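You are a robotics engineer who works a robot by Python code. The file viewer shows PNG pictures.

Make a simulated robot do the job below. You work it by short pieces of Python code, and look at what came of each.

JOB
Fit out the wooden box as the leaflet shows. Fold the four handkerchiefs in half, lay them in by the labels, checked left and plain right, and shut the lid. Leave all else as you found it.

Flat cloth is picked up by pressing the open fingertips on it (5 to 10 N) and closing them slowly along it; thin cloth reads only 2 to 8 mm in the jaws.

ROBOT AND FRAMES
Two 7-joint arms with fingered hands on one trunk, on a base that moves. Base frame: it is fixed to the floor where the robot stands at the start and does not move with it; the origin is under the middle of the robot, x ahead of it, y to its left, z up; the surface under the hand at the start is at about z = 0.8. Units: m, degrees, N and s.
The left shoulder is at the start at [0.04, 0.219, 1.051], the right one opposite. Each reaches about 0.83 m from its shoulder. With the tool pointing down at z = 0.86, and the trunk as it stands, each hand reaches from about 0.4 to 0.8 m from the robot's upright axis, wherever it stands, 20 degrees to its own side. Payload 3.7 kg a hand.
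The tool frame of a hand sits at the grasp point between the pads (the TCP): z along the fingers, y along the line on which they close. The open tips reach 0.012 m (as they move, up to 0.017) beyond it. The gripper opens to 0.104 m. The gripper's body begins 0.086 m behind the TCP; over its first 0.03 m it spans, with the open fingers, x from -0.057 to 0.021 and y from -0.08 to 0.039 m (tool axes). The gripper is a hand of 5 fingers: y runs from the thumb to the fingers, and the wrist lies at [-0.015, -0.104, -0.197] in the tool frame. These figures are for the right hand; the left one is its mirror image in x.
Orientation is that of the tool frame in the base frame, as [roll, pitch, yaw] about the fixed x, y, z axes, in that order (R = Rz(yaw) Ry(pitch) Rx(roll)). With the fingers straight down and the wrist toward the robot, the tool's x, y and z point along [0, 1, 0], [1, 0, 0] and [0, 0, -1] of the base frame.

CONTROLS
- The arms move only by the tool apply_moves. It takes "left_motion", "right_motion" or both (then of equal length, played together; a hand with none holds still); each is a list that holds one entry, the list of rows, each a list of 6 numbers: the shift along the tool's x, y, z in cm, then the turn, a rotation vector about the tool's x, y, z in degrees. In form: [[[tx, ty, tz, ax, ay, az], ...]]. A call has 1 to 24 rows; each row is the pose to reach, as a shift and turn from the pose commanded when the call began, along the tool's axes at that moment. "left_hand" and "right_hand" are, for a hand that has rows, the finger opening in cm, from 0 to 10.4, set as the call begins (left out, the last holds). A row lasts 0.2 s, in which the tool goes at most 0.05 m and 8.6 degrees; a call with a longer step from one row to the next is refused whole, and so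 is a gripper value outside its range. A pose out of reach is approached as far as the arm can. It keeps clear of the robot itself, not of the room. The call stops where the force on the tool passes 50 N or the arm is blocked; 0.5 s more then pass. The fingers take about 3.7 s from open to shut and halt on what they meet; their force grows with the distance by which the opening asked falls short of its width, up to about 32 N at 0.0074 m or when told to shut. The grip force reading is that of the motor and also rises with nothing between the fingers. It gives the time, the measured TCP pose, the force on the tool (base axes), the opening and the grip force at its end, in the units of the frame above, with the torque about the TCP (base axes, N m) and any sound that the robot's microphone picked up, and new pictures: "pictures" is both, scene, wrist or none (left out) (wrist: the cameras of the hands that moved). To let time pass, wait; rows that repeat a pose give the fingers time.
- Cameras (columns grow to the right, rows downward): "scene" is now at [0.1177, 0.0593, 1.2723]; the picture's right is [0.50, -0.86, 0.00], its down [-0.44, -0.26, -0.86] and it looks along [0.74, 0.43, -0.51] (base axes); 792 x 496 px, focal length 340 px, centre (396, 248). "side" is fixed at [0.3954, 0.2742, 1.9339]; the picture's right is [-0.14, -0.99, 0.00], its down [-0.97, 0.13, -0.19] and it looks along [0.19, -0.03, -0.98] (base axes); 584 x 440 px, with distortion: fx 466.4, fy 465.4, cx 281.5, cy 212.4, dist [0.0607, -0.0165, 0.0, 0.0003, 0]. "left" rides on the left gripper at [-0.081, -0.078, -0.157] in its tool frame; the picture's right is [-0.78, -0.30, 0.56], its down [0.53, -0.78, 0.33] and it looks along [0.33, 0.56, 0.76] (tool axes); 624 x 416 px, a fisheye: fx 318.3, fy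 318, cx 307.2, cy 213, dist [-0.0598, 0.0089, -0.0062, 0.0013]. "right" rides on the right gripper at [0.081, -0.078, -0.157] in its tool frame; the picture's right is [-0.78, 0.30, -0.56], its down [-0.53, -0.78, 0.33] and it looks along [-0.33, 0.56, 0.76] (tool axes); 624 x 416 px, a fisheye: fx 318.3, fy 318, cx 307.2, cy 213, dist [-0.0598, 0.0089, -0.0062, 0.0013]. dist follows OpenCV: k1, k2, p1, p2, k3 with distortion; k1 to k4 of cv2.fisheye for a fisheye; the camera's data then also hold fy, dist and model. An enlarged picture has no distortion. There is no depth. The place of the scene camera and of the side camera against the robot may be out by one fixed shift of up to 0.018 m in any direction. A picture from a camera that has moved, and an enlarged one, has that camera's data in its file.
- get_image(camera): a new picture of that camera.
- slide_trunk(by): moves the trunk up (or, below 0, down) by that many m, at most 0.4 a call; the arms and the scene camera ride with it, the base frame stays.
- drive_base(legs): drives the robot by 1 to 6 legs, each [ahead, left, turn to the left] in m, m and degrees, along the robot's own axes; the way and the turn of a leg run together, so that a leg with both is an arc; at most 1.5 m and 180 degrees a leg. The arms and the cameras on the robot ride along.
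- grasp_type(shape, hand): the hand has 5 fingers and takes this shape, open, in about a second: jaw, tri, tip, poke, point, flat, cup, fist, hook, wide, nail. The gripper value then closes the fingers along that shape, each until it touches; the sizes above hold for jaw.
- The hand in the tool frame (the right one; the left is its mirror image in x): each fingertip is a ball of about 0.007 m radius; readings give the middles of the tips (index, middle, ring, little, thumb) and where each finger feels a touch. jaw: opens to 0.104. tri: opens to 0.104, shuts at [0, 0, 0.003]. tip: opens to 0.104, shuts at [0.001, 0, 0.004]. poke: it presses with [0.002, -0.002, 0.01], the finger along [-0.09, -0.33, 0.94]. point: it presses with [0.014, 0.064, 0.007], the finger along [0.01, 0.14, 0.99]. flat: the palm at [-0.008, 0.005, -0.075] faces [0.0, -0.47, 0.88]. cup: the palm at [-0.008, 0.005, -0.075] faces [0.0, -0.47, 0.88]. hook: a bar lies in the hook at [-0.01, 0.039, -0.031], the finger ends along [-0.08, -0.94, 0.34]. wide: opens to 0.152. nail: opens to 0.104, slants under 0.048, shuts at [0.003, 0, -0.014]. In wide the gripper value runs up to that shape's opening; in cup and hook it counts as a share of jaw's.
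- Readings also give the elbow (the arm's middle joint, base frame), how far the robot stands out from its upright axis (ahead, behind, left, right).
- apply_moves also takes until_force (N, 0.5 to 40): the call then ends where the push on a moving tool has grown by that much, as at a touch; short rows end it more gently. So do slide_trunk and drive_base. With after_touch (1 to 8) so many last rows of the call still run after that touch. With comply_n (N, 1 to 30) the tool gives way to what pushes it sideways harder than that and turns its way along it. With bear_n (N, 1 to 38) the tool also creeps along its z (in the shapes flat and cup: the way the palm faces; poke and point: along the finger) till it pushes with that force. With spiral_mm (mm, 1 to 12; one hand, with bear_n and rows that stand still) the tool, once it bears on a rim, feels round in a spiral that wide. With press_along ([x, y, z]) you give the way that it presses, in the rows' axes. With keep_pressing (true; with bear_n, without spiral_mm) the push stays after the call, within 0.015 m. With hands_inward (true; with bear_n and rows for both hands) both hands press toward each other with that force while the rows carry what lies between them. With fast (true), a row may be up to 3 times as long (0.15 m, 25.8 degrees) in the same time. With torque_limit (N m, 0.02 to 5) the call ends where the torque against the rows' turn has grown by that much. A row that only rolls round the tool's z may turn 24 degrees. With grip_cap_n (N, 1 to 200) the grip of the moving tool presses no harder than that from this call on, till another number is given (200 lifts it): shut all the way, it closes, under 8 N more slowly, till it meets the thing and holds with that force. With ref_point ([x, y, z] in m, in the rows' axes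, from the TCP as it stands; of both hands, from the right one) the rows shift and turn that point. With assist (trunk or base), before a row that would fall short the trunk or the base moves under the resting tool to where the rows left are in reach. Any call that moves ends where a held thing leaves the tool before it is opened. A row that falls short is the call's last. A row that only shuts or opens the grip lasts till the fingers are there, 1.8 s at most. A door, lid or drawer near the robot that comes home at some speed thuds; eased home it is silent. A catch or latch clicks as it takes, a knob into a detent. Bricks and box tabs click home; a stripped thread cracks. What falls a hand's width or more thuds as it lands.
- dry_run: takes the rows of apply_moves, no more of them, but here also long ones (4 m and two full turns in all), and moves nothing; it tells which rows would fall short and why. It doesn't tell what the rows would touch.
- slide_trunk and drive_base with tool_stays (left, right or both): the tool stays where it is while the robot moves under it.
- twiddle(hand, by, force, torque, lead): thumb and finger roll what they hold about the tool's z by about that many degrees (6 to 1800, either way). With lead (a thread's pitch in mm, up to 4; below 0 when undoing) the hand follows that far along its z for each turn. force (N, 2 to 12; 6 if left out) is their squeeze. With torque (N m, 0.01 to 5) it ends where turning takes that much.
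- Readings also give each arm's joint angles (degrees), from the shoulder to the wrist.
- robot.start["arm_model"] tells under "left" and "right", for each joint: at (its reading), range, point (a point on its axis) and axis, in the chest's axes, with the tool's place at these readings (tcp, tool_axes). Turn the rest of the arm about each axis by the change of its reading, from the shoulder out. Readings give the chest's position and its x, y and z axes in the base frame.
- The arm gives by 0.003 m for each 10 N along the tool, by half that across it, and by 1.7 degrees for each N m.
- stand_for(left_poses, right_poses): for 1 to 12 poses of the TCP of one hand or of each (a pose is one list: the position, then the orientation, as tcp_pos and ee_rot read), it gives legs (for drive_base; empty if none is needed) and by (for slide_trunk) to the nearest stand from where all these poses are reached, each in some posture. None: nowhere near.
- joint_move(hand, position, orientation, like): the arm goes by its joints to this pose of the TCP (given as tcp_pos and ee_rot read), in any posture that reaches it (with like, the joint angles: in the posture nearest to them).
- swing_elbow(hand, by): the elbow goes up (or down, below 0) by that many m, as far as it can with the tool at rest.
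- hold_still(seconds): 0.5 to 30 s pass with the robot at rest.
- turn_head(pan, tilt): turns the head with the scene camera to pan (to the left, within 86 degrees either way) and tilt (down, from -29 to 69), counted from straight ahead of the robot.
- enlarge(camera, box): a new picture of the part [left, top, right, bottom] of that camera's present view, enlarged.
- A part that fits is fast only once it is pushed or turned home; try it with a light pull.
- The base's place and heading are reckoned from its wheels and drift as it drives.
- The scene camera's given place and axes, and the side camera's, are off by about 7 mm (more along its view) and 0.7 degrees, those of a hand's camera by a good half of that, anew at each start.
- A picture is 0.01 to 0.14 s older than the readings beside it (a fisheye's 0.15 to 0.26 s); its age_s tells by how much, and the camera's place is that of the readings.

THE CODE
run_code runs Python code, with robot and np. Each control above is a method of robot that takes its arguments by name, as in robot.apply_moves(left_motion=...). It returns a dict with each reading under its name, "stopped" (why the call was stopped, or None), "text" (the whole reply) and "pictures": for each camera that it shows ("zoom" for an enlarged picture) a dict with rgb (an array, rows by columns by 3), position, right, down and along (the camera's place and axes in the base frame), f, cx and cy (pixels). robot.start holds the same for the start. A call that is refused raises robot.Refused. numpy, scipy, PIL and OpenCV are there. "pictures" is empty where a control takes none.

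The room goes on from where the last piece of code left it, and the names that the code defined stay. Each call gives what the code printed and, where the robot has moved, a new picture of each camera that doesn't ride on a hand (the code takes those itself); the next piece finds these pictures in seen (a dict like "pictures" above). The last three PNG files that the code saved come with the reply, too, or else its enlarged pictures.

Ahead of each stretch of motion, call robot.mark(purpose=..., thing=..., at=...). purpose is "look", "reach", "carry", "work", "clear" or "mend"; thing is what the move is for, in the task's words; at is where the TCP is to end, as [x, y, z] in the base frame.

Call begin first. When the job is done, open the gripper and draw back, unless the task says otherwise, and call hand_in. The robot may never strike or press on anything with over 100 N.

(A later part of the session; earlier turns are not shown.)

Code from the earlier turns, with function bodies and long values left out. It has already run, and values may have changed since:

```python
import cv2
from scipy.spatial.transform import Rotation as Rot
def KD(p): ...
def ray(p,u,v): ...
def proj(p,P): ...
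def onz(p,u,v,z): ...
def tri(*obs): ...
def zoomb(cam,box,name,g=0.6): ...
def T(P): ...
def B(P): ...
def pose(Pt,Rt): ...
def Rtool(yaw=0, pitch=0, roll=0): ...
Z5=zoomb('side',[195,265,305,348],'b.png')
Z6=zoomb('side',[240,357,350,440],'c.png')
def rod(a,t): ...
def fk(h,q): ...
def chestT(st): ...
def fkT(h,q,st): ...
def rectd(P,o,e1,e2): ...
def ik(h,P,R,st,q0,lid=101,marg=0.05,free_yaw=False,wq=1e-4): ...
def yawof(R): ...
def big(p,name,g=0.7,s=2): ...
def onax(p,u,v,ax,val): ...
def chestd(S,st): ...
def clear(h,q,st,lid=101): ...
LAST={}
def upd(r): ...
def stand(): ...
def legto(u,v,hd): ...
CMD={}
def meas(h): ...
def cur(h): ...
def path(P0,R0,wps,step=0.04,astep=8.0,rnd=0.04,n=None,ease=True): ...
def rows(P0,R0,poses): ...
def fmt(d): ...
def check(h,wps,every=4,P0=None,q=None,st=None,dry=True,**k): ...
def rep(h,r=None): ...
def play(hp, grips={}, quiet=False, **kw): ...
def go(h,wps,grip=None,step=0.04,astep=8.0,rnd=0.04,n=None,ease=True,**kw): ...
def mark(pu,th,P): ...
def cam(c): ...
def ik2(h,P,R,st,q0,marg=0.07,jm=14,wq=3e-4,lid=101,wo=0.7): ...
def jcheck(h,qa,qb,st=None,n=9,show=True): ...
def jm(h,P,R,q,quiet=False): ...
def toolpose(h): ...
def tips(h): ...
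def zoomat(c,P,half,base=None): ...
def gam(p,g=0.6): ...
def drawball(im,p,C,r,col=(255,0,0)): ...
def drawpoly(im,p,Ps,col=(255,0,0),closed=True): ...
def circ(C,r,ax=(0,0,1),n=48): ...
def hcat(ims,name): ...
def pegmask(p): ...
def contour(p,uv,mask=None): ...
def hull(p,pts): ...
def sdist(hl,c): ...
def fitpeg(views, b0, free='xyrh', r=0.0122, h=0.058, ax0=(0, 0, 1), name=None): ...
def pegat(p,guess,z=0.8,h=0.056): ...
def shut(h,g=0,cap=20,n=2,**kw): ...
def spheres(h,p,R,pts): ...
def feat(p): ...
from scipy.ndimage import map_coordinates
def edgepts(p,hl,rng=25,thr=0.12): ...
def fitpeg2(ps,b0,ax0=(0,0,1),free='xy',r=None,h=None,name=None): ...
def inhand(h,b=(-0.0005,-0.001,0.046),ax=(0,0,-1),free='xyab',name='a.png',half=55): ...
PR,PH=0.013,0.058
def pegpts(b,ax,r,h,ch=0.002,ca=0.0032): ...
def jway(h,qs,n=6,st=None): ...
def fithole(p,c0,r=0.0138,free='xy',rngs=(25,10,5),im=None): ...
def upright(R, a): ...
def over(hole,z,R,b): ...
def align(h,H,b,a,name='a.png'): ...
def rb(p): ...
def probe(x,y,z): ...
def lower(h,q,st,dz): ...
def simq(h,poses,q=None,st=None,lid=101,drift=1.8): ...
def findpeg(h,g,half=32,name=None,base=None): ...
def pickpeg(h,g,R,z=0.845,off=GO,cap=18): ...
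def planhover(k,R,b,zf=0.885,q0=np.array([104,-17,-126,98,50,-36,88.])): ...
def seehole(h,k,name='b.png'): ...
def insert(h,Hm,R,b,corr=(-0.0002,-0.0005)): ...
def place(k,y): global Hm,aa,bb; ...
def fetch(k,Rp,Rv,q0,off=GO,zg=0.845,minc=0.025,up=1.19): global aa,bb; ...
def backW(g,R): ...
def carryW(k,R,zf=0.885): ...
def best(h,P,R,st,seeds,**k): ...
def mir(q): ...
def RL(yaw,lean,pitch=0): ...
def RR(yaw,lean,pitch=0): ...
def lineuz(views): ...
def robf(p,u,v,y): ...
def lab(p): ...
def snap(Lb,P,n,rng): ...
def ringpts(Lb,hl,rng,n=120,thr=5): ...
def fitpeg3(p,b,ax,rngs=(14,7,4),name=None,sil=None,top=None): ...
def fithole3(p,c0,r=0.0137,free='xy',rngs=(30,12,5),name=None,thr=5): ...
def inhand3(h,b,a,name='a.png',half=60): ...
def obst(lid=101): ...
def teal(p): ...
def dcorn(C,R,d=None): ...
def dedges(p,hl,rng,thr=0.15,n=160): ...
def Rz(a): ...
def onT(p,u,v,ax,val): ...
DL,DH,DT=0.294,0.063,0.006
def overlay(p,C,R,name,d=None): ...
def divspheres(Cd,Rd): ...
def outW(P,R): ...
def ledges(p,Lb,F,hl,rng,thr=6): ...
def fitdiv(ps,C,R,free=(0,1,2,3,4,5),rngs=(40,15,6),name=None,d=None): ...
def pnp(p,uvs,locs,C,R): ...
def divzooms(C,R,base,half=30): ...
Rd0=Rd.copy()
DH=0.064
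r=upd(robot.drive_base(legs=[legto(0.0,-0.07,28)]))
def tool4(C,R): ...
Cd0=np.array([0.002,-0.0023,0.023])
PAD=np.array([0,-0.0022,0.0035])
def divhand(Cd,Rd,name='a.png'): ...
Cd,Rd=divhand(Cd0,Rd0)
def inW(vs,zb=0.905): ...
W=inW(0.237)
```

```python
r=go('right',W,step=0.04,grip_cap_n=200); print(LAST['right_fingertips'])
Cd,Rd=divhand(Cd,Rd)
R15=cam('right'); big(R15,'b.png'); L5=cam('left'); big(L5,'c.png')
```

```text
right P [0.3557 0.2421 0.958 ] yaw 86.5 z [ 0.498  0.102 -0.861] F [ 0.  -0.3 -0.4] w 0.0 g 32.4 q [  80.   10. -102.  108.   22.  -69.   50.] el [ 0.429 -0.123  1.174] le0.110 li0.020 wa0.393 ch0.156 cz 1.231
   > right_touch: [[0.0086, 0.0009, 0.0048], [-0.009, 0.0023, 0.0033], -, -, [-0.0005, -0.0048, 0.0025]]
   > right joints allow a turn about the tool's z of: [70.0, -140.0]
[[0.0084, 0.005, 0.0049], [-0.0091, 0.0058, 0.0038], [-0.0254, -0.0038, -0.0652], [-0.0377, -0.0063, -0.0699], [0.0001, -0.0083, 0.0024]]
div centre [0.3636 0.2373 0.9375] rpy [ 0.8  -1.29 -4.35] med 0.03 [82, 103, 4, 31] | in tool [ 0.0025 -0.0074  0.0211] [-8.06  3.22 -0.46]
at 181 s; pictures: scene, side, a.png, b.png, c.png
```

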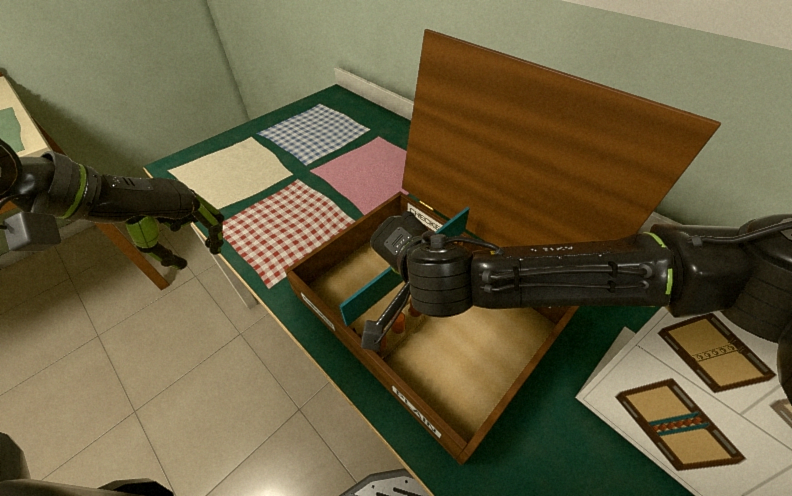

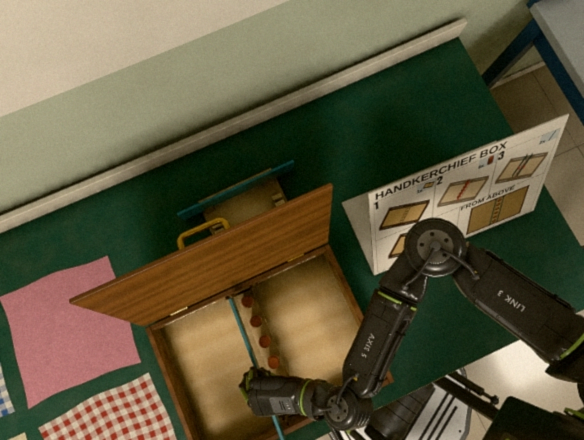

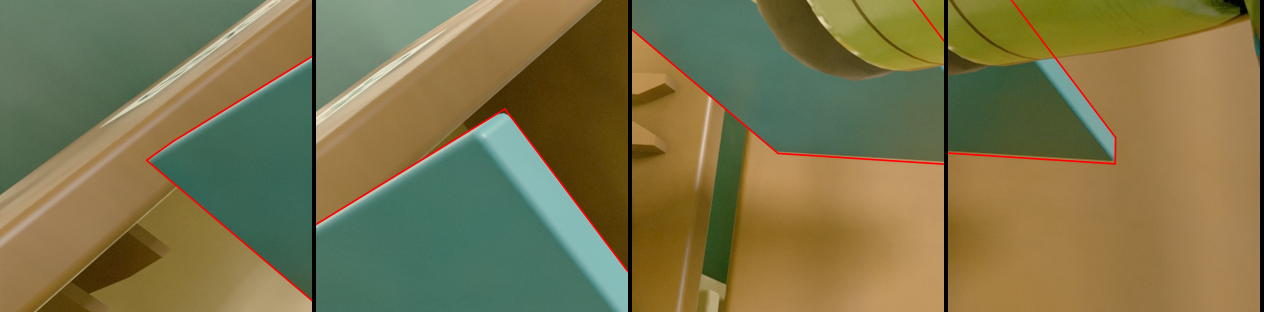

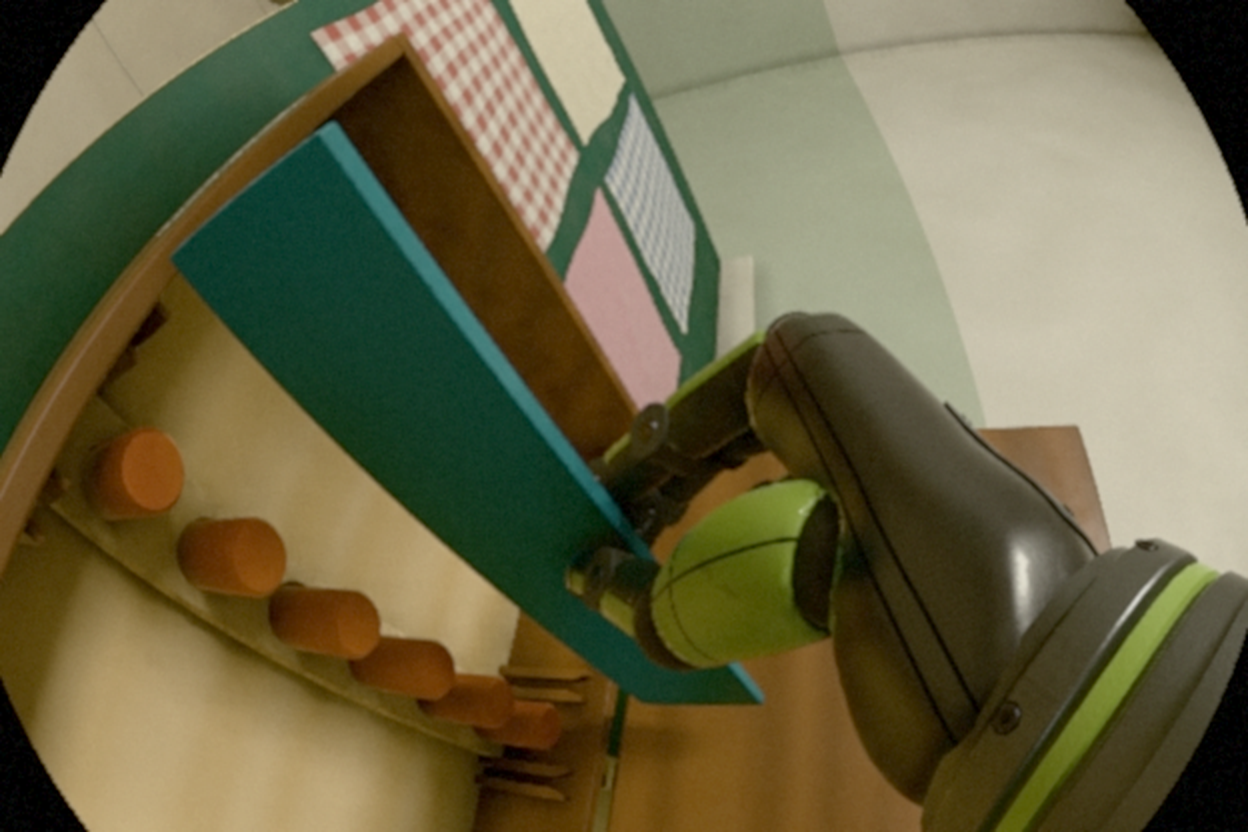

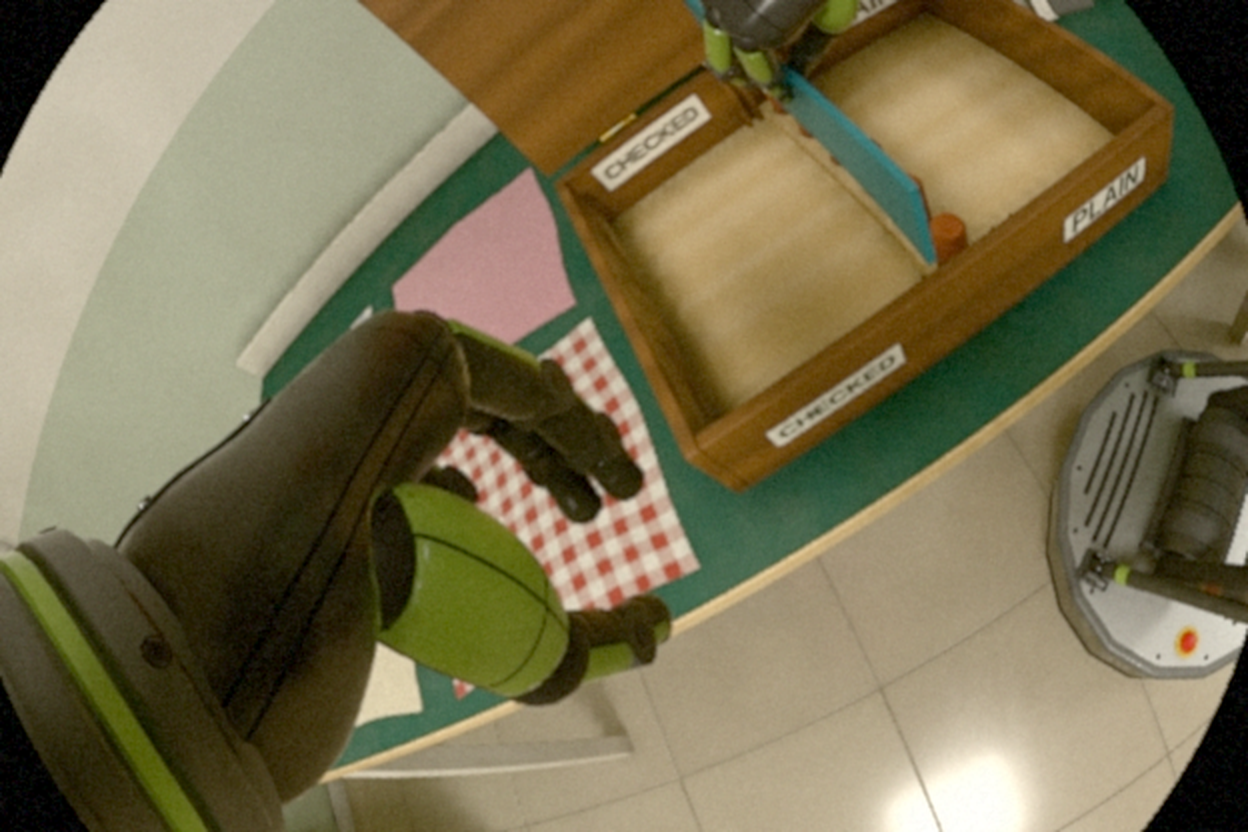

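```python
tops={}
for k,uv in ((6,(74,235)),(5,(123,277)),(4,(172,313)),(3,(214,334))):
    g=T(onz(R15,*uv,0.87)); z=zoomat('right',B(g-[0,0,0.012]),38,R15); b,a,m=fitpeg3(z,g-[0,0,0.058],np.array([0,0,1.]),rngs=(25,12,5)); tops[k]=b+a*PH; print(k,g,b+a*PH,a.round(2),round(m,2))
ZF=robot.enlarge(camera='right',box=[20,115,120,215])['pictures']['zoom']; ZB=robot.enlarge(camera='right',box=[235,315,335,415])['pictures']['zoom']
def grid(p,name,s=1.5,g=0.5):
    im=cv2.resize(gam(p,g),None,fx=s,fy=s,interpolation=cv2.INTER_CUBIC); hcat([im],name)
grid(ZF,'a.png');grid(ZB,'b.png'); print(T(R15['position']))
```

```text
6 [0.2521 0.2108 0.87  ] [0.2551 0.2132 0.8649] [ 0.01 -0.    1.  ] 0.12
5 [0.2936 0.2079 0.87  ] [0.2938 0.2079 0.8756] [-0.14 -0.06  0.99] 0.97
4 [0.3399 0.2044 0.87  ] [0.3399 0.2043 0.8765] [0.03 0.01 1.  ] 0.55
3 [0.3865 0.2052 0.87  ] [0.3992 0.2078 0.8645] [ 0.01 -0.    1.  ] 0.06
[0.2033 0.1596 1.0418]
at 181 s; pictures: a.png, b.png
```

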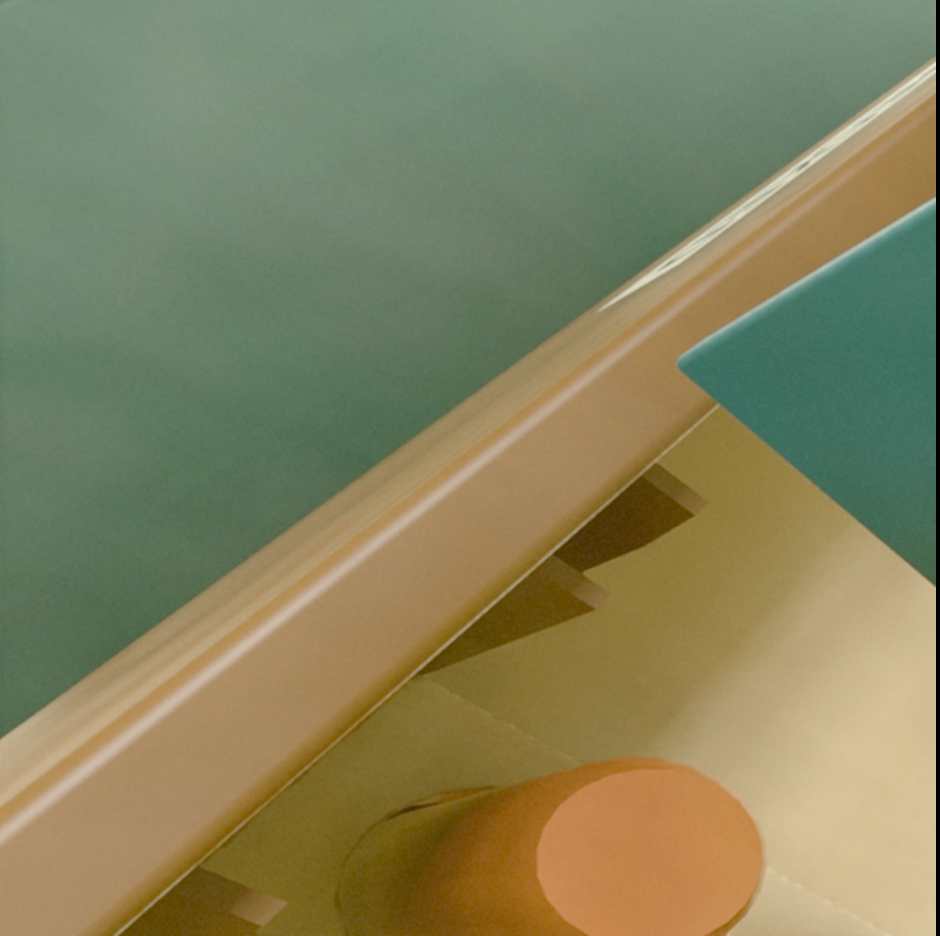

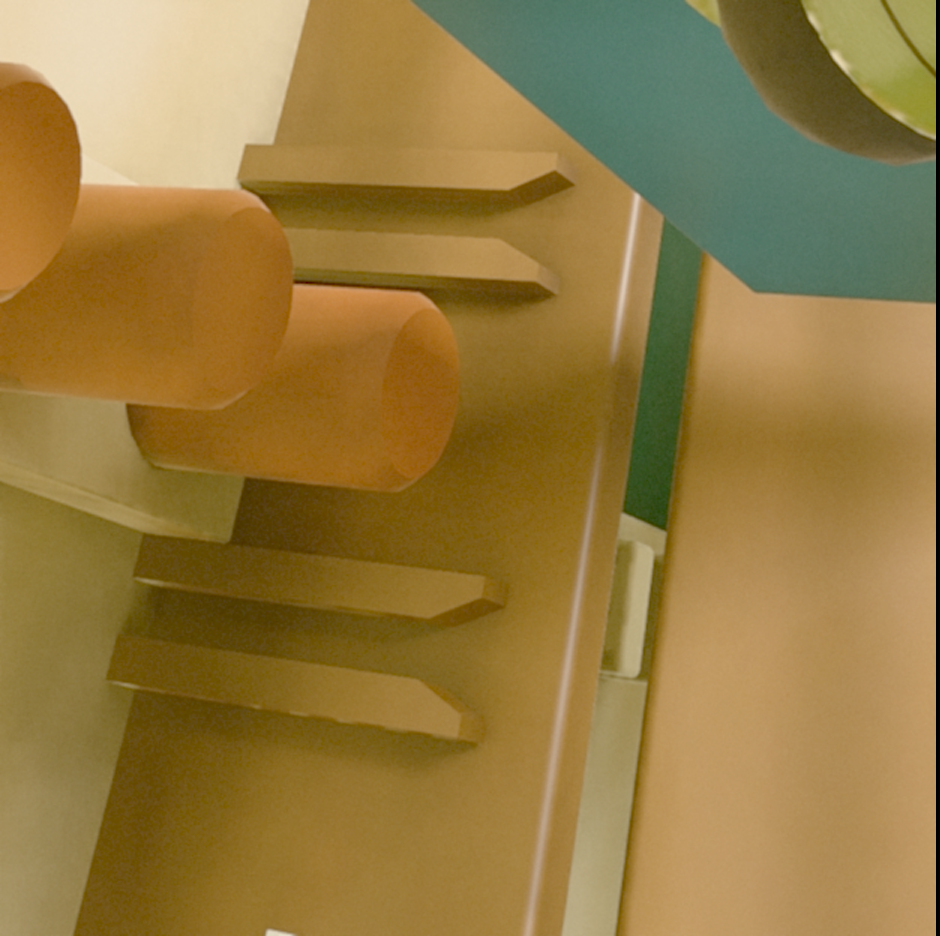

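```python
f=1.5
for zr_ in (0.866,0.869,0.872):
    fa,fb=T(onz(ZF,701/f,509/f,zr_)),T(onz(ZF,602/f,602/f,zr_)); ba,bb_=T(onz(ZB,557/f,161/f,zr_)),T(onz(ZB,541/f,275/f,zr_)); bc,bd=T(onz(ZB,488/f,583/f,zr_)),T(onz(ZB,463/f,722/f,zr_))
    print(zr_,'front',fa[:2],fb[:2],'back',ba[:2],bb_[:2],bc[:2],bd[:2],'sep %.4f'%np.linalg.norm((ba+bb_-bc-bd)/2),'len %.4f'%np.linalg.norm((ba+bb_-fa-fb)/2))
for zw in (0.880,0.883,0.886):
    print(zw,'front inner',T(onz(ZF,600/f,512/f,zw))[:2],T(onz(ZF,200/f,866/f,zw))[:2],'front outer',T(onz(ZF,500/f,435/f,zw))[:2],'back inner',T(onz(ZB,622/f,300/f,zw))[:2],T(onz(ZB,530/f,900/f,zw))[:2],'back outer',T(onz(ZB,652/f,300/f,zw))[:2])
print('rib foot',onT(ZB,243/f,170/f,0,0.515),onT(ZB,112/f,657/f,0,0.515))
print('side: rib tips',[T(onz(Z,u,v,0.875))[:2] for Z,u,v in ((Z5,166,186),(Z5,336,117),(Z6,219,356),(Z6,387,278))])
grid(Z6,'a.png',2,0.45)
```

```text
0.866 front [0.2342 0.2538] [0.2336 0.2364] back [0.5212 0.2444] [0.5218 0.2271] [0.5204 0.1843] [0.5195 0.1671] sep 0.0601 len 0.2878
0.869 front [0.2336 0.2522] [0.233  0.2351] back [0.5158 0.243 ] [0.5164 0.2259] [0.515  0.1839] [0.5141 0.167 ] sep 0.0591 len 0.2829
0.872 front [0.2331 0.2506] [0.2325 0.2338] back [0.5104 0.2415] [0.511  0.2248] [0.5096 0.1835] [0.5087 0.1668] sep 0.0580 len 0.2780
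0.88 front inner [0.2254 0.2389] [0.224  0.1915] front outer [0.215  0.2399] back inner [0.5238 0.2245] [0.5204 0.1487] back outer [0.5344 0.2269]
0.883 front inner [0.225  0.2375] [0.2236 0.1909] front outer [0.2148 0.2384] back inner [0.5178 0.2233] [0.5145 0.1489] back outer [0.5283 0.2257]
0.886 front inner [0.2246 0.236 ] [0.2232 0.1903] front outer [0.2146 0.2369] back inner [0.5119 0.2221] [0.5087 0.1491] back outer [0.5222 0.2244]
rib foot [0.515  0.2398 0.8085] [0.515  0.1682 0.8059]
side: rib tips [array([0.5115, 0.2616]), array([0.5084, 0.1851]), array([0.2276, 0.2552]), array([0.2267, 0.1818])]
at 181 s; pictures: a.png
```

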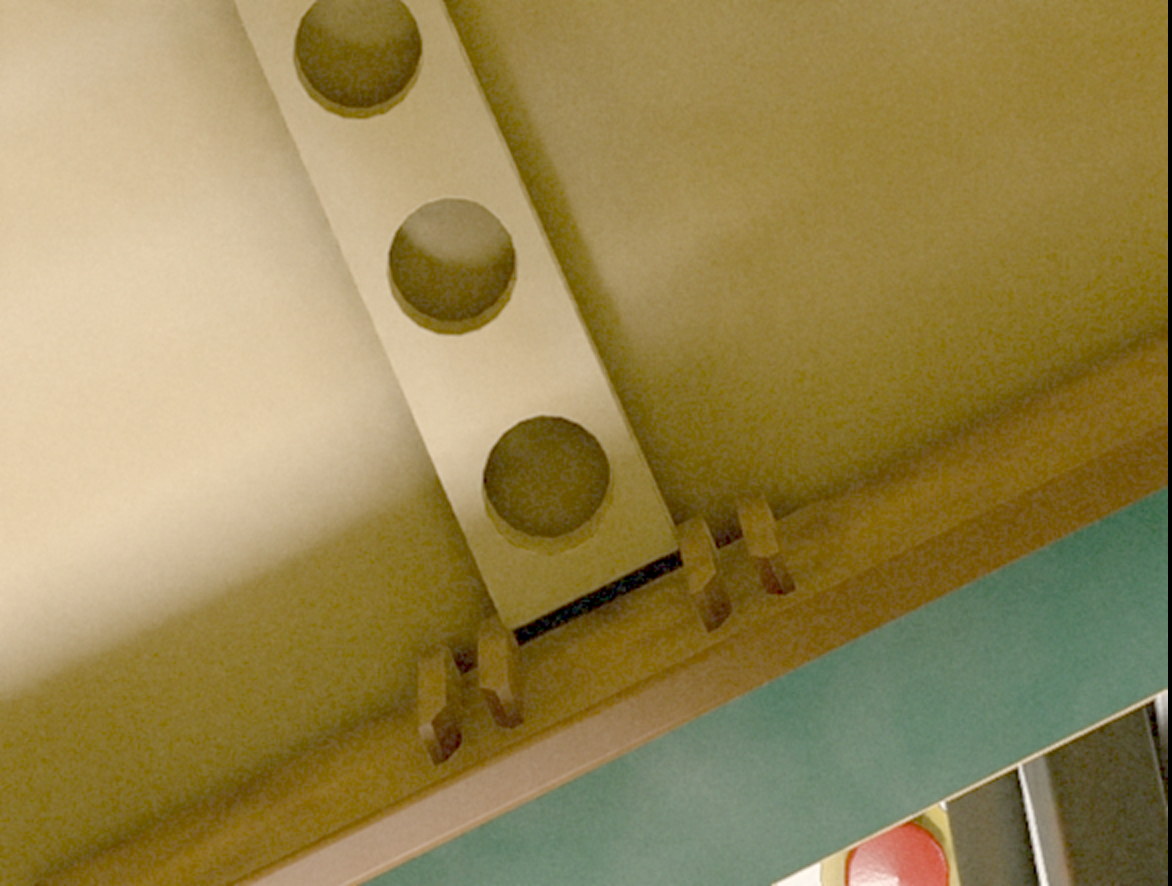

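```python
SLC=np.array([0.3735,0.2386]); SLY=-1.85
def divgo(zb,dc=(0,0),dy=0,**kw):
    P,R=tool4([SLC[0]+dc[0],SLC[1]+dc[1],zb+DH/2],Rz(SLY+dy)); return go('right',[(P,R)],**kw)
def ends():
    Pm,Rm=meas('right'); C=Pm+Rm@Cd; R=Rm@Rd; n=C+R@[-DL/2,0,-DH/2]; f_=C+R@[DL/2,0,-DH/2]
    d=Rz(SLY).T; print('near foot',(d@(n-[*SLC,0])).round(4),'far foot',(d@(f_-[*SLC,0])).round(4))
r=divgo(0.888,step=0.008,astep=2); print(LAST['right_fingertips'])
Cd,Rd=divhand(Cd,Rd,name=None); ends()
base=cam('right'); ZF=zoomat('right',B([0.229,0.243,0.875]),40,base); ZB=zoomat('right',B([0.518,0.234,0.875]),30,base); hcat([gam(ZF,0.5),gam(ZB,0.5)],'a.png')
```

```text
right P [0.3666 0.2452 0.9395] yaw 88.5 z [ 0.476  0.111 -0.873] F [ 0.1  0.1 -0.5] w 0.0 g 32.0 q [  79.   11. -103.  105.   22.  -63.   47.] el [ 0.43  -0.13   1.167] le0.104 li0.008 wa0.382 ch0.159 cz 1.231
   > right_touch: [[0.009, 0.0013, 0.0038], [-0.0099, 0.0016, 0.0029], -, -, [-0.0001, -0.0044, 0.0033]]
   > right joints allow a turn about the tool's z of: [90.0, -140.0]
[[0.0084, 0.005, 0.0049], [-0.0091, 0.0058, 0.0038], [-0.0254, -0.0038, -0.0652], [-0.0377, -0.0063, -0.0699], [0.0001, -0.0083, 0.0024]]
div centre [0.3739 0.2417 0.9188] rpy [  8.31   0.56 -10.05] med 0.03 [48, 23, 0, 0] | in tool [ 0.003  -0.0061  0.0211] [-0.03  2.73 -8.58]
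near foot [-0.1449  0.0287  0.8886] far foot [ 0.1461 -0.0132  0.8857]
at 182 s; pictures: scene, side, a.png
```

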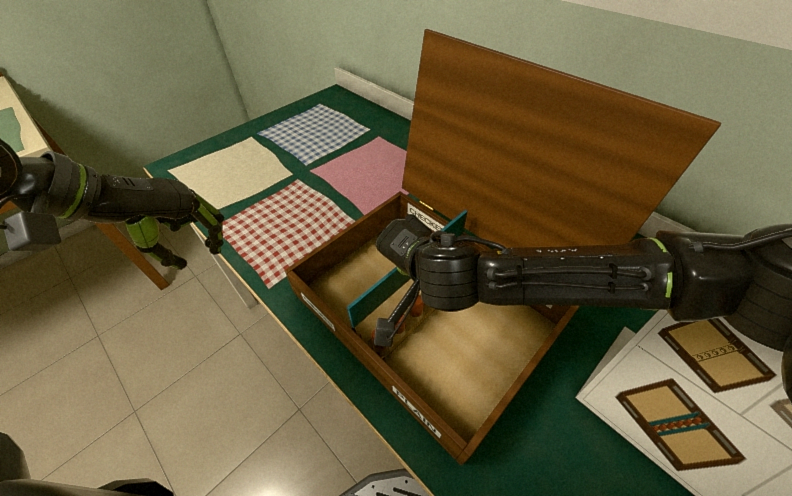

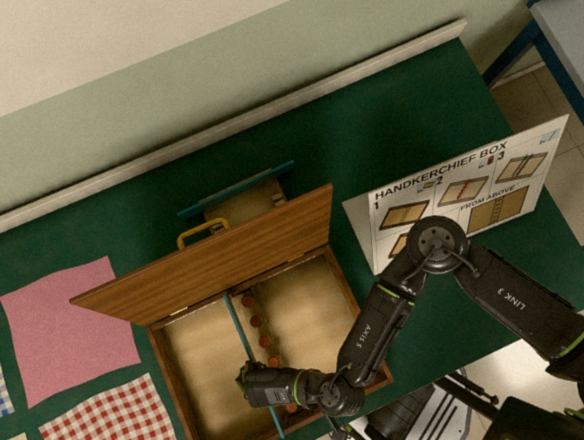

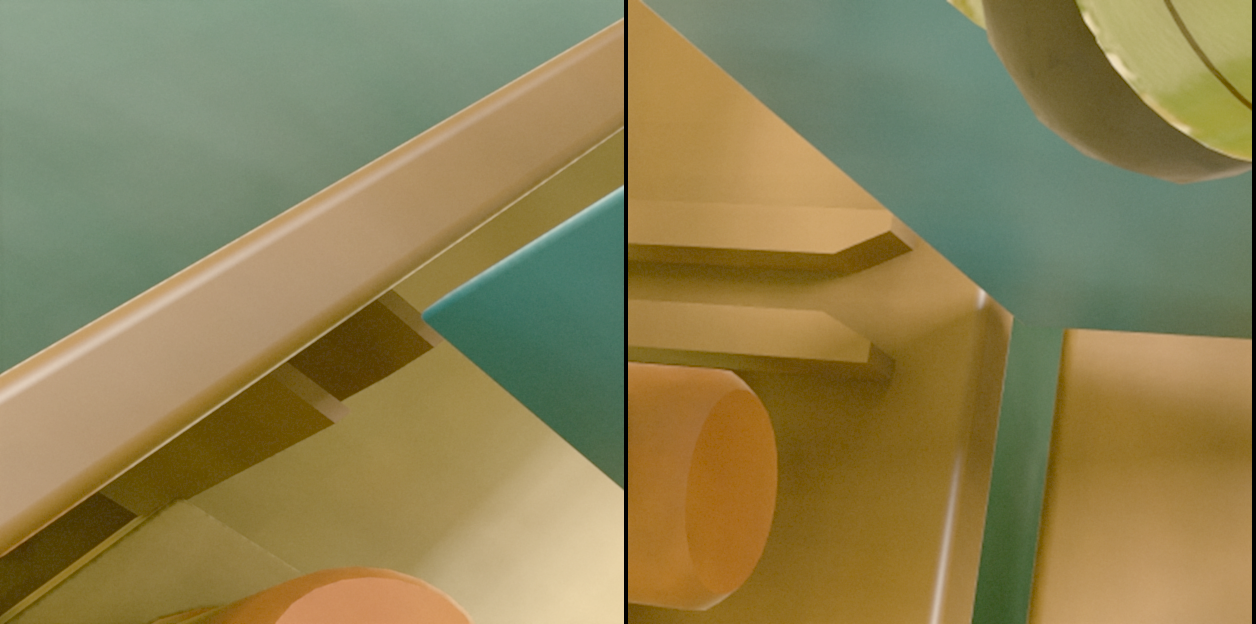

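```python
import inspect
Cd=np.array([0.0025,-0.0074,0.0211]); Rd=Rd0@Rot.from_rotvec([-8.06,3.22,-0.46],degrees=True).as_matrix()
Pm,Rm=meas('right'); base=cam('right')
C,R=Pm+Rm@Cd,Rm@Rd
print('pred',C,Rot.from_matrix(R).as_euler('xyz',degrees=True).round(2))
C_,R_,d_,m,n=fitdiv(divzooms(C,R,base,30),C,R,name='a.png',rngs=(20,6))
print('fit',C_,Rot.from_matrix(R_).as_euler('xyz',degrees=True).round(2),m,n)
big(base,'b.png')
rep('right')
```

```text
pred [0.3743 0.2404 0.9189] [ 0.08 -0.13 -2.18]
fit [0.3741 0.2405 0.9189] [ 0.15 -0.19 -2.17] 0.049941855721486315 [51, 104, 11, 31]
right P [0.3666 0.2452 0.9395] yaw 88.5 z [ 0.476  0.111 -0.873] F [ 0.1  0.1 -0.5] w 0.0 g 32.0 q [  79.   11. -103.  105.   22.  -63.   47.] el [ 0.43  -0.13   1.167] le0.104 li0.008 wa0.382 ch0.159 cz 1.231
at 182 s; pictures: a.png, b.png
```

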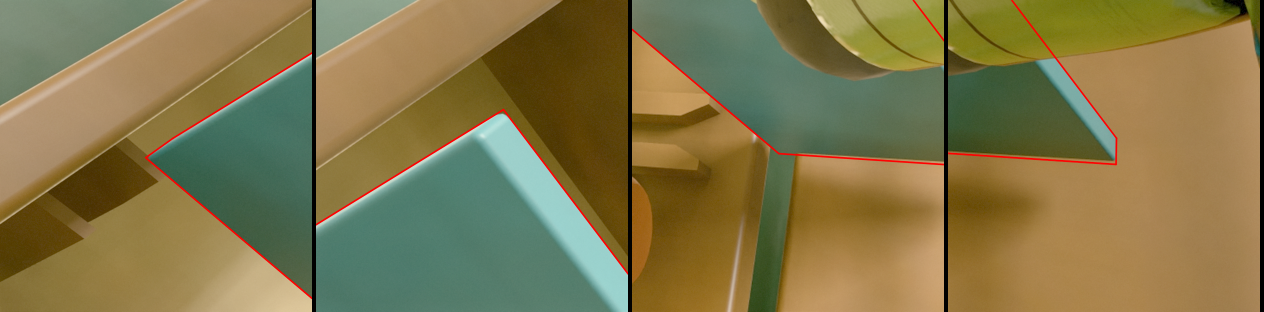

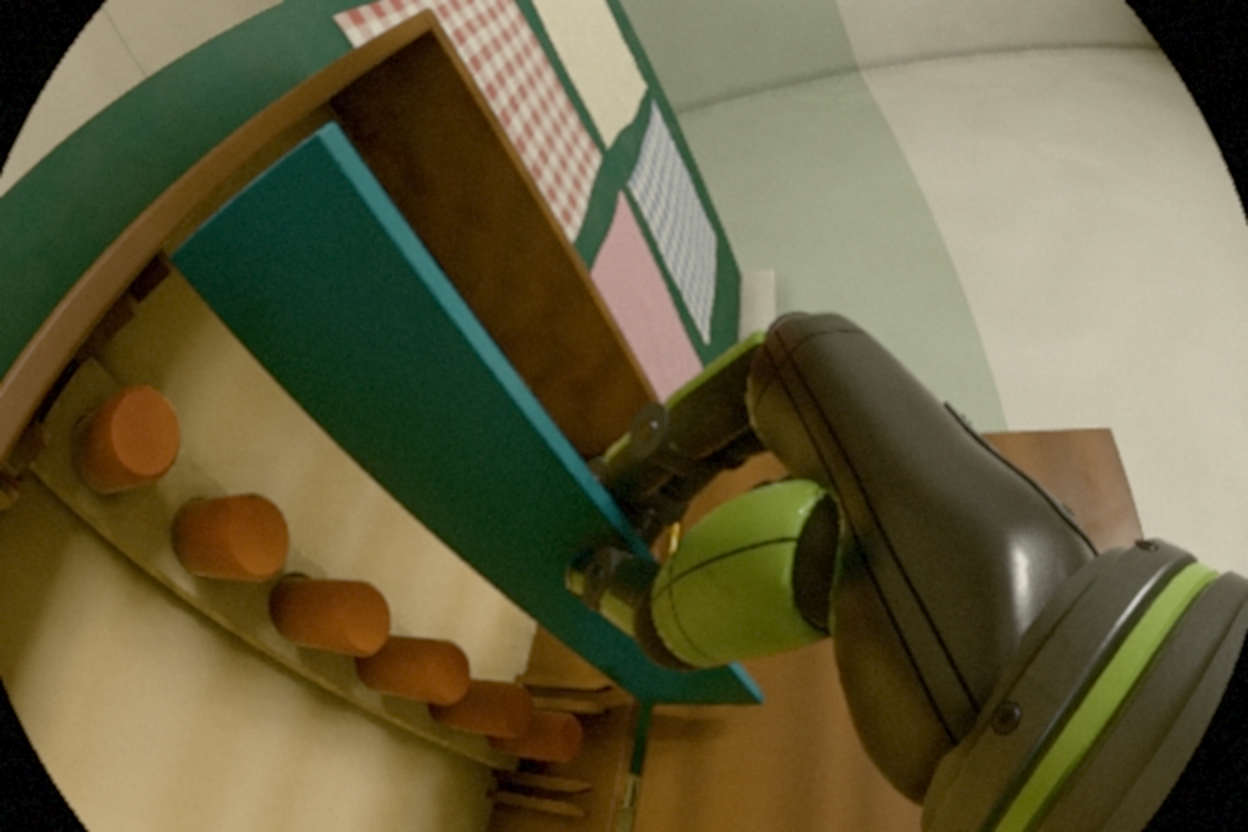

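```python
Cd,Rd=Rm.T@(C_-Pm),Rm.T@R_
print('cmd',cur('right')[0],'meas',Pm)
ends()
def dpose(zb,dc=(0,0),dy=0): return tool4([SLC[0]+dc[0],SLC[1]+dc[1],zb+DH/2],Rz(SLY+dy))
W=[dpose(0.881),dpose(0.855)]
mark('carry','first divider into the left slots',W[-1][0])
r=go('right',W,step=0.004,rnd=0.001,ease=False,until_force=5)
ends()
base=cam('right'); Pm,Rm=meas('right'); C,R=Pm+Rm@Cd,Rm@Rd
C_,R_,d_,m,n=fitdiv(divzooms(C,R,base,30),C,R,name='a.png',rngs=(20,6))
print('pred',C,'fit',C_,Rot.from_matrix(R_).as_euler('xyz',degrees=True).round(2),m,n)
big(base,'b.png')
```

```text
cmd [0.3659 0.2434 0.9406] meas [0.3666 0.2452 0.9395]
near foot [-0.1464  0.0028  0.8864] far foot [0.1476 0.0011 0.8874]
right P [0.3671 0.2456 0.929 ] yaw 88.6 z [ 0.475  0.111 -0.873] F [ 0.  -0.3 -0.4] w 0.0 g 32.4 q [  78.   11. -103.  104.   21.  -63.   47.] el [ 0.428 -0.131  1.159] le0.100 li0.013 wa0.381 ch0.157 cz 1.230
   > right_touch: [[0.0077, 0.0011, 0.0037], [-0.01, 0.0021, 0.0023], -, -, [-0.0015, -0.0052, 0.0025]]
   > right joints allow a turn about the tool's z of: [90.0, -140.0]
   > stopped in row 5 (right hand): the force on the tool changed by as much as was asked; the commanded pose now lies on the row's line, as far along as the tool got
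near foot [-0.146   0.003   0.8759] far foot [0.148  0.0018 0.8769]
pred [0.3745 0.2409 0.9084] fit [0.3753 0.2411 0.9085] [ 0.07 -1.84 -2.21] 0.11801190142821807 [43, 106, 0, 31]
at 184 s; pictures: scene, side, a.png, b.png
```

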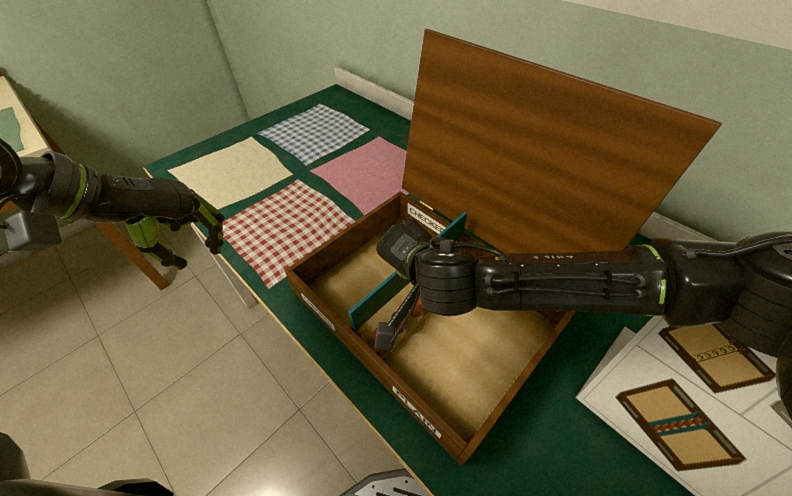

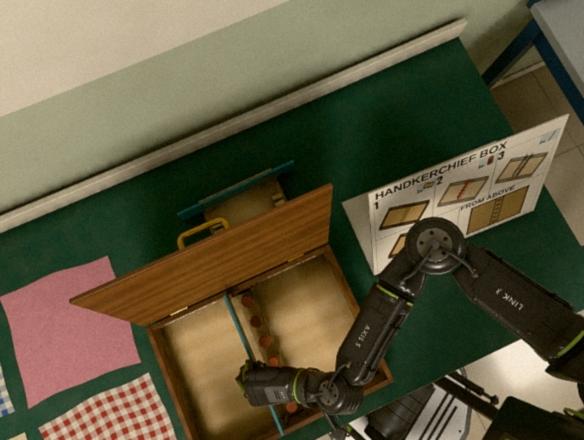

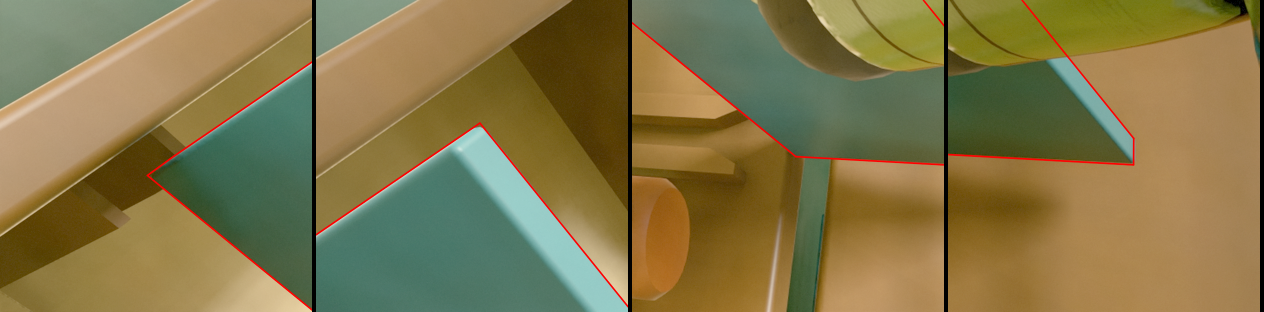

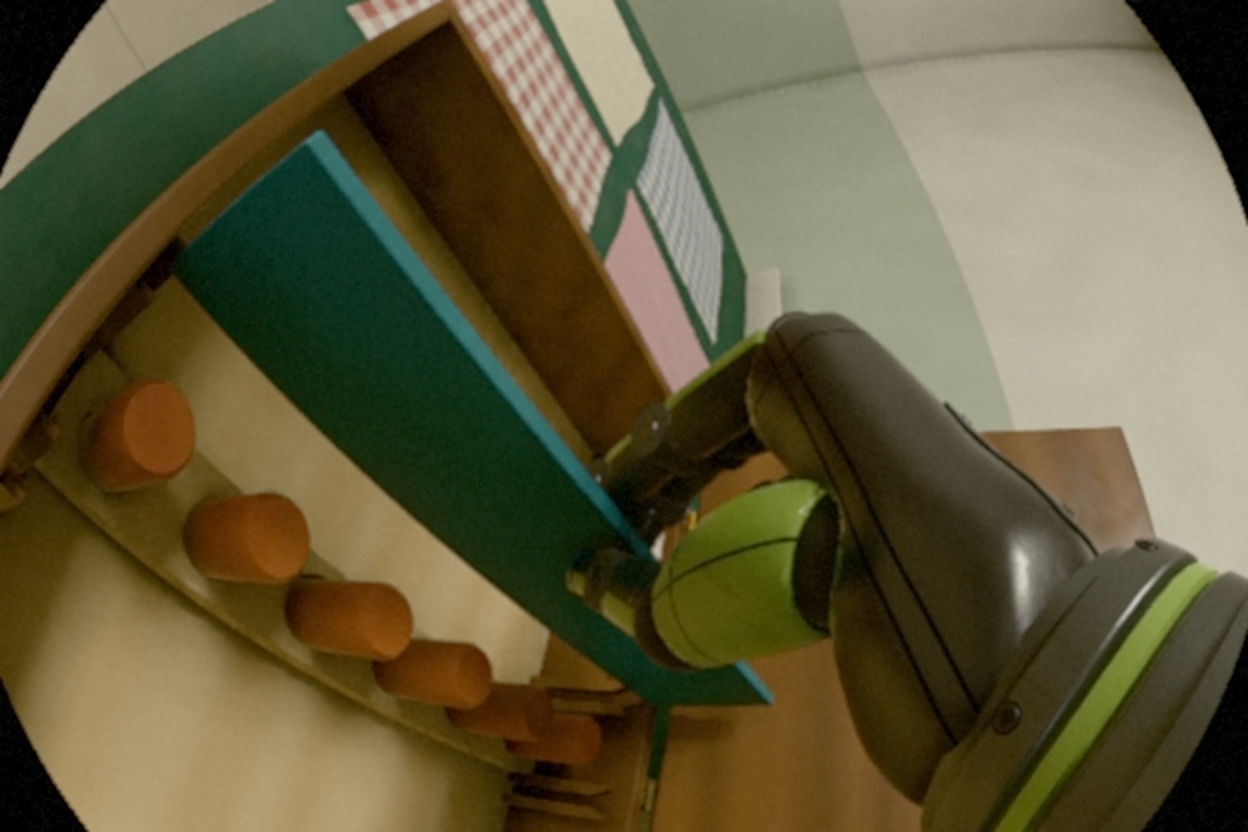

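```python
CMD.clear()
Cd,Rd=Rm.T@(C_-Pm),Rm.T@R_
ends()
W=[(Pm+[-0.0026,-0.0022,0.001],Rm),dpose(0.872,(-0.0005,0)),dpose(0.853,(-0.0003,0))]
mark('carry','first divider into the left slots',W[-1][0])
r=go('right',W,step=0.004,rnd=0.0005,ease=False,until_force=5)
def dlook():
    global C_,R_,Pm,Rm
    ends()
    base=cam('right'); Pm,Rm=meas('right'); C,R=Pm+Rm@Cd,Rm@Rd
    C_,R_,d_,m,n=fitdiv(divzooms(C,R,base,30),C,R,name='a.png',rngs=(20,6))
    print('pred',C,'fit',C_,Rot.from_matrix(R_).as_euler('xyz',degrees=True).round(2),m,n)
    big(base,'b.png')
dlook()
```

```text
near foot [-0.1441  0.0035  0.8718] far foot [0.1497 0.0016 0.8812]
right P [0.3654 0.2422 0.9058] yaw 88.7 z [ 0.441  0.107 -0.891] F [ 0.1  0.2 -0.6] w 0.0 g 32.1 q [  75.   12. -104.  102.   20.  -60.   47.] el [ 0.427 -0.136  1.145] le0.094 li0.010 wa0.383 ch0.156 cz 1.230
   > right_touch: [[0.0082, 0.0001, 0.0032], [-0.0098, 0.0023, 0.0035], -, -, [0.0, -0.0046, 0.0029]]
   > right joints allow a turn about the tool's z of: [100.0, -40.0]
near foot [-0.1476 -0.0016  0.8538] far foot [ 0.1464 -0.0011  0.8523]
pred [0.373  0.2376 0.885 ] fit [0.3725 0.2369 0.8848] [-0.46  1.33 -1.53] 0.0189700209426067 [22, 56, 0, 33]
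at 186 s; pictures: scene, side, a.png, b.png
```

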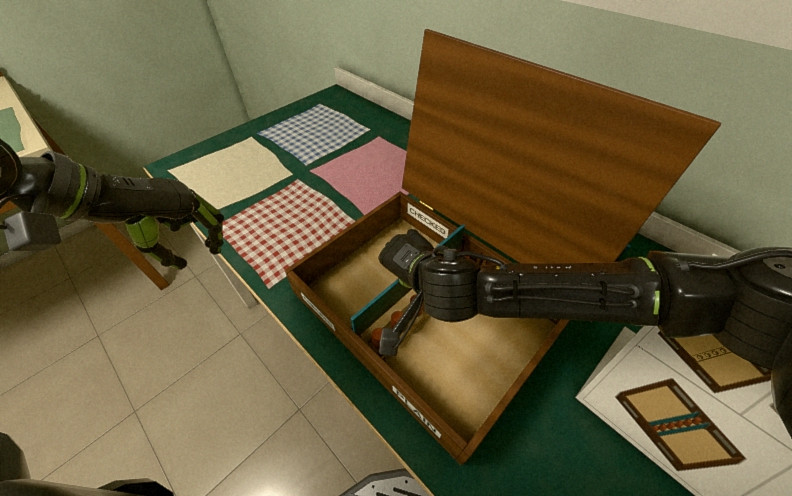

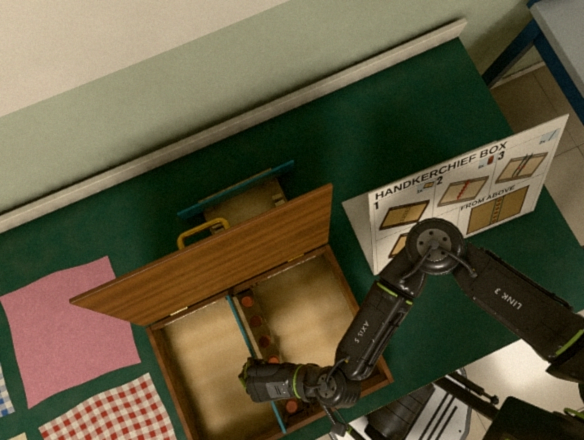

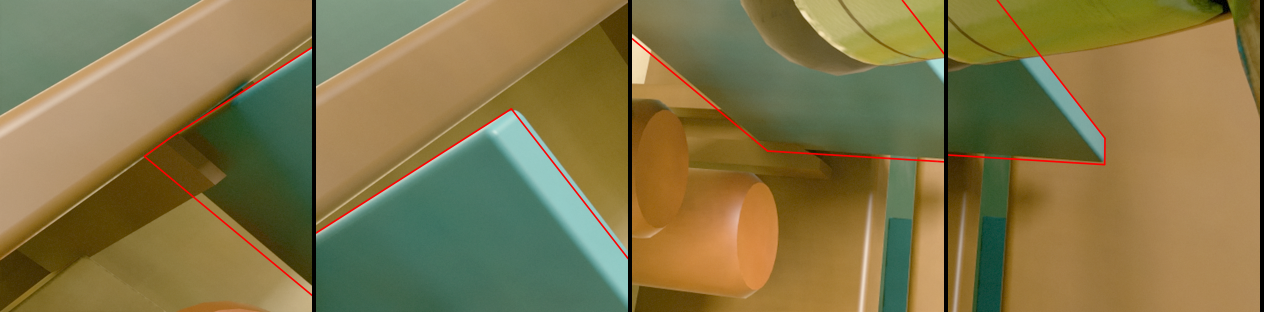

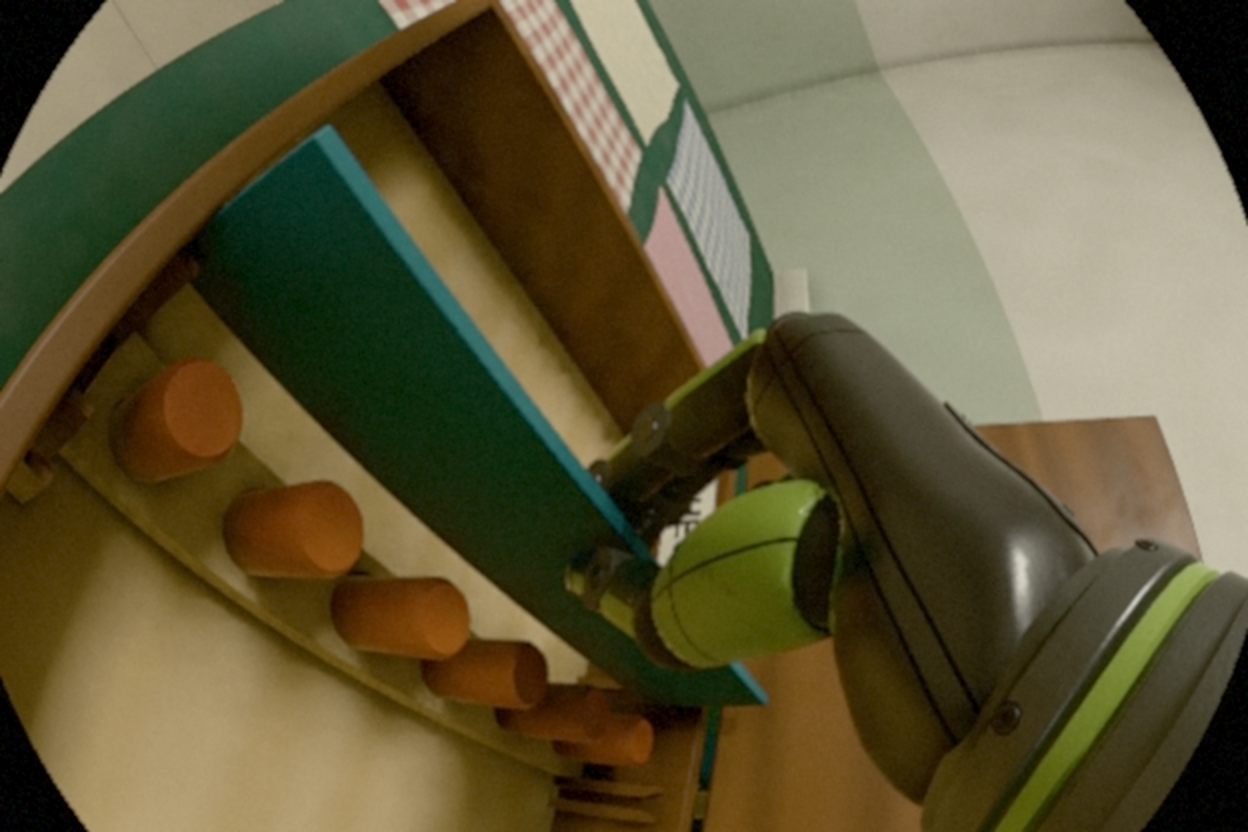

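```python
Pm,Rm=meas('right'); P,R=cur('right')
print(P,Pm)
W=[(P+[0,0,-0.046],R)]
mark('carry','first divider into the left slots',W[-1][0])
r=go('right',W,step=0.005,ease=False,until_force=5)
dlook()
```

```text
[0.3656 0.243  0.9058] [0.3654 0.2422 0.9058]
right P [0.3651 0.2426 0.8622] yaw 88.8 z [ 0.443  0.11  -0.89 ] F [-0.2 -0.3  3.4] w 0.0 g 31.4 q [  70.   10. -106.   98.   14.  -56.   49.] el [ 0.417 -0.135  1.118] le0.089 li0.022 wa0.384 ch0.148 cz 1.230
   > right_touch: [[0.0074, 0.0016, 0.0042], [-0.0099, 0.0016, 0.0035], -, -, [0.0, -0.0049, 0.0033]]
   > right joints allow a turn about the tool's z of: [90.0, -40.0]
near foot [-0.1478 -0.0012  0.8099] far foot [ 0.1461 -0.0003  0.8089]
pred [0.3727 0.238  0.8414] fit [0.3734 0.2367 0.8377] [-11.22  -0.42  -3.39] 0.16853159911137872 [0, 5, 0, 32]
at 188 s; pictures: scene, side, a.png, b.png
```

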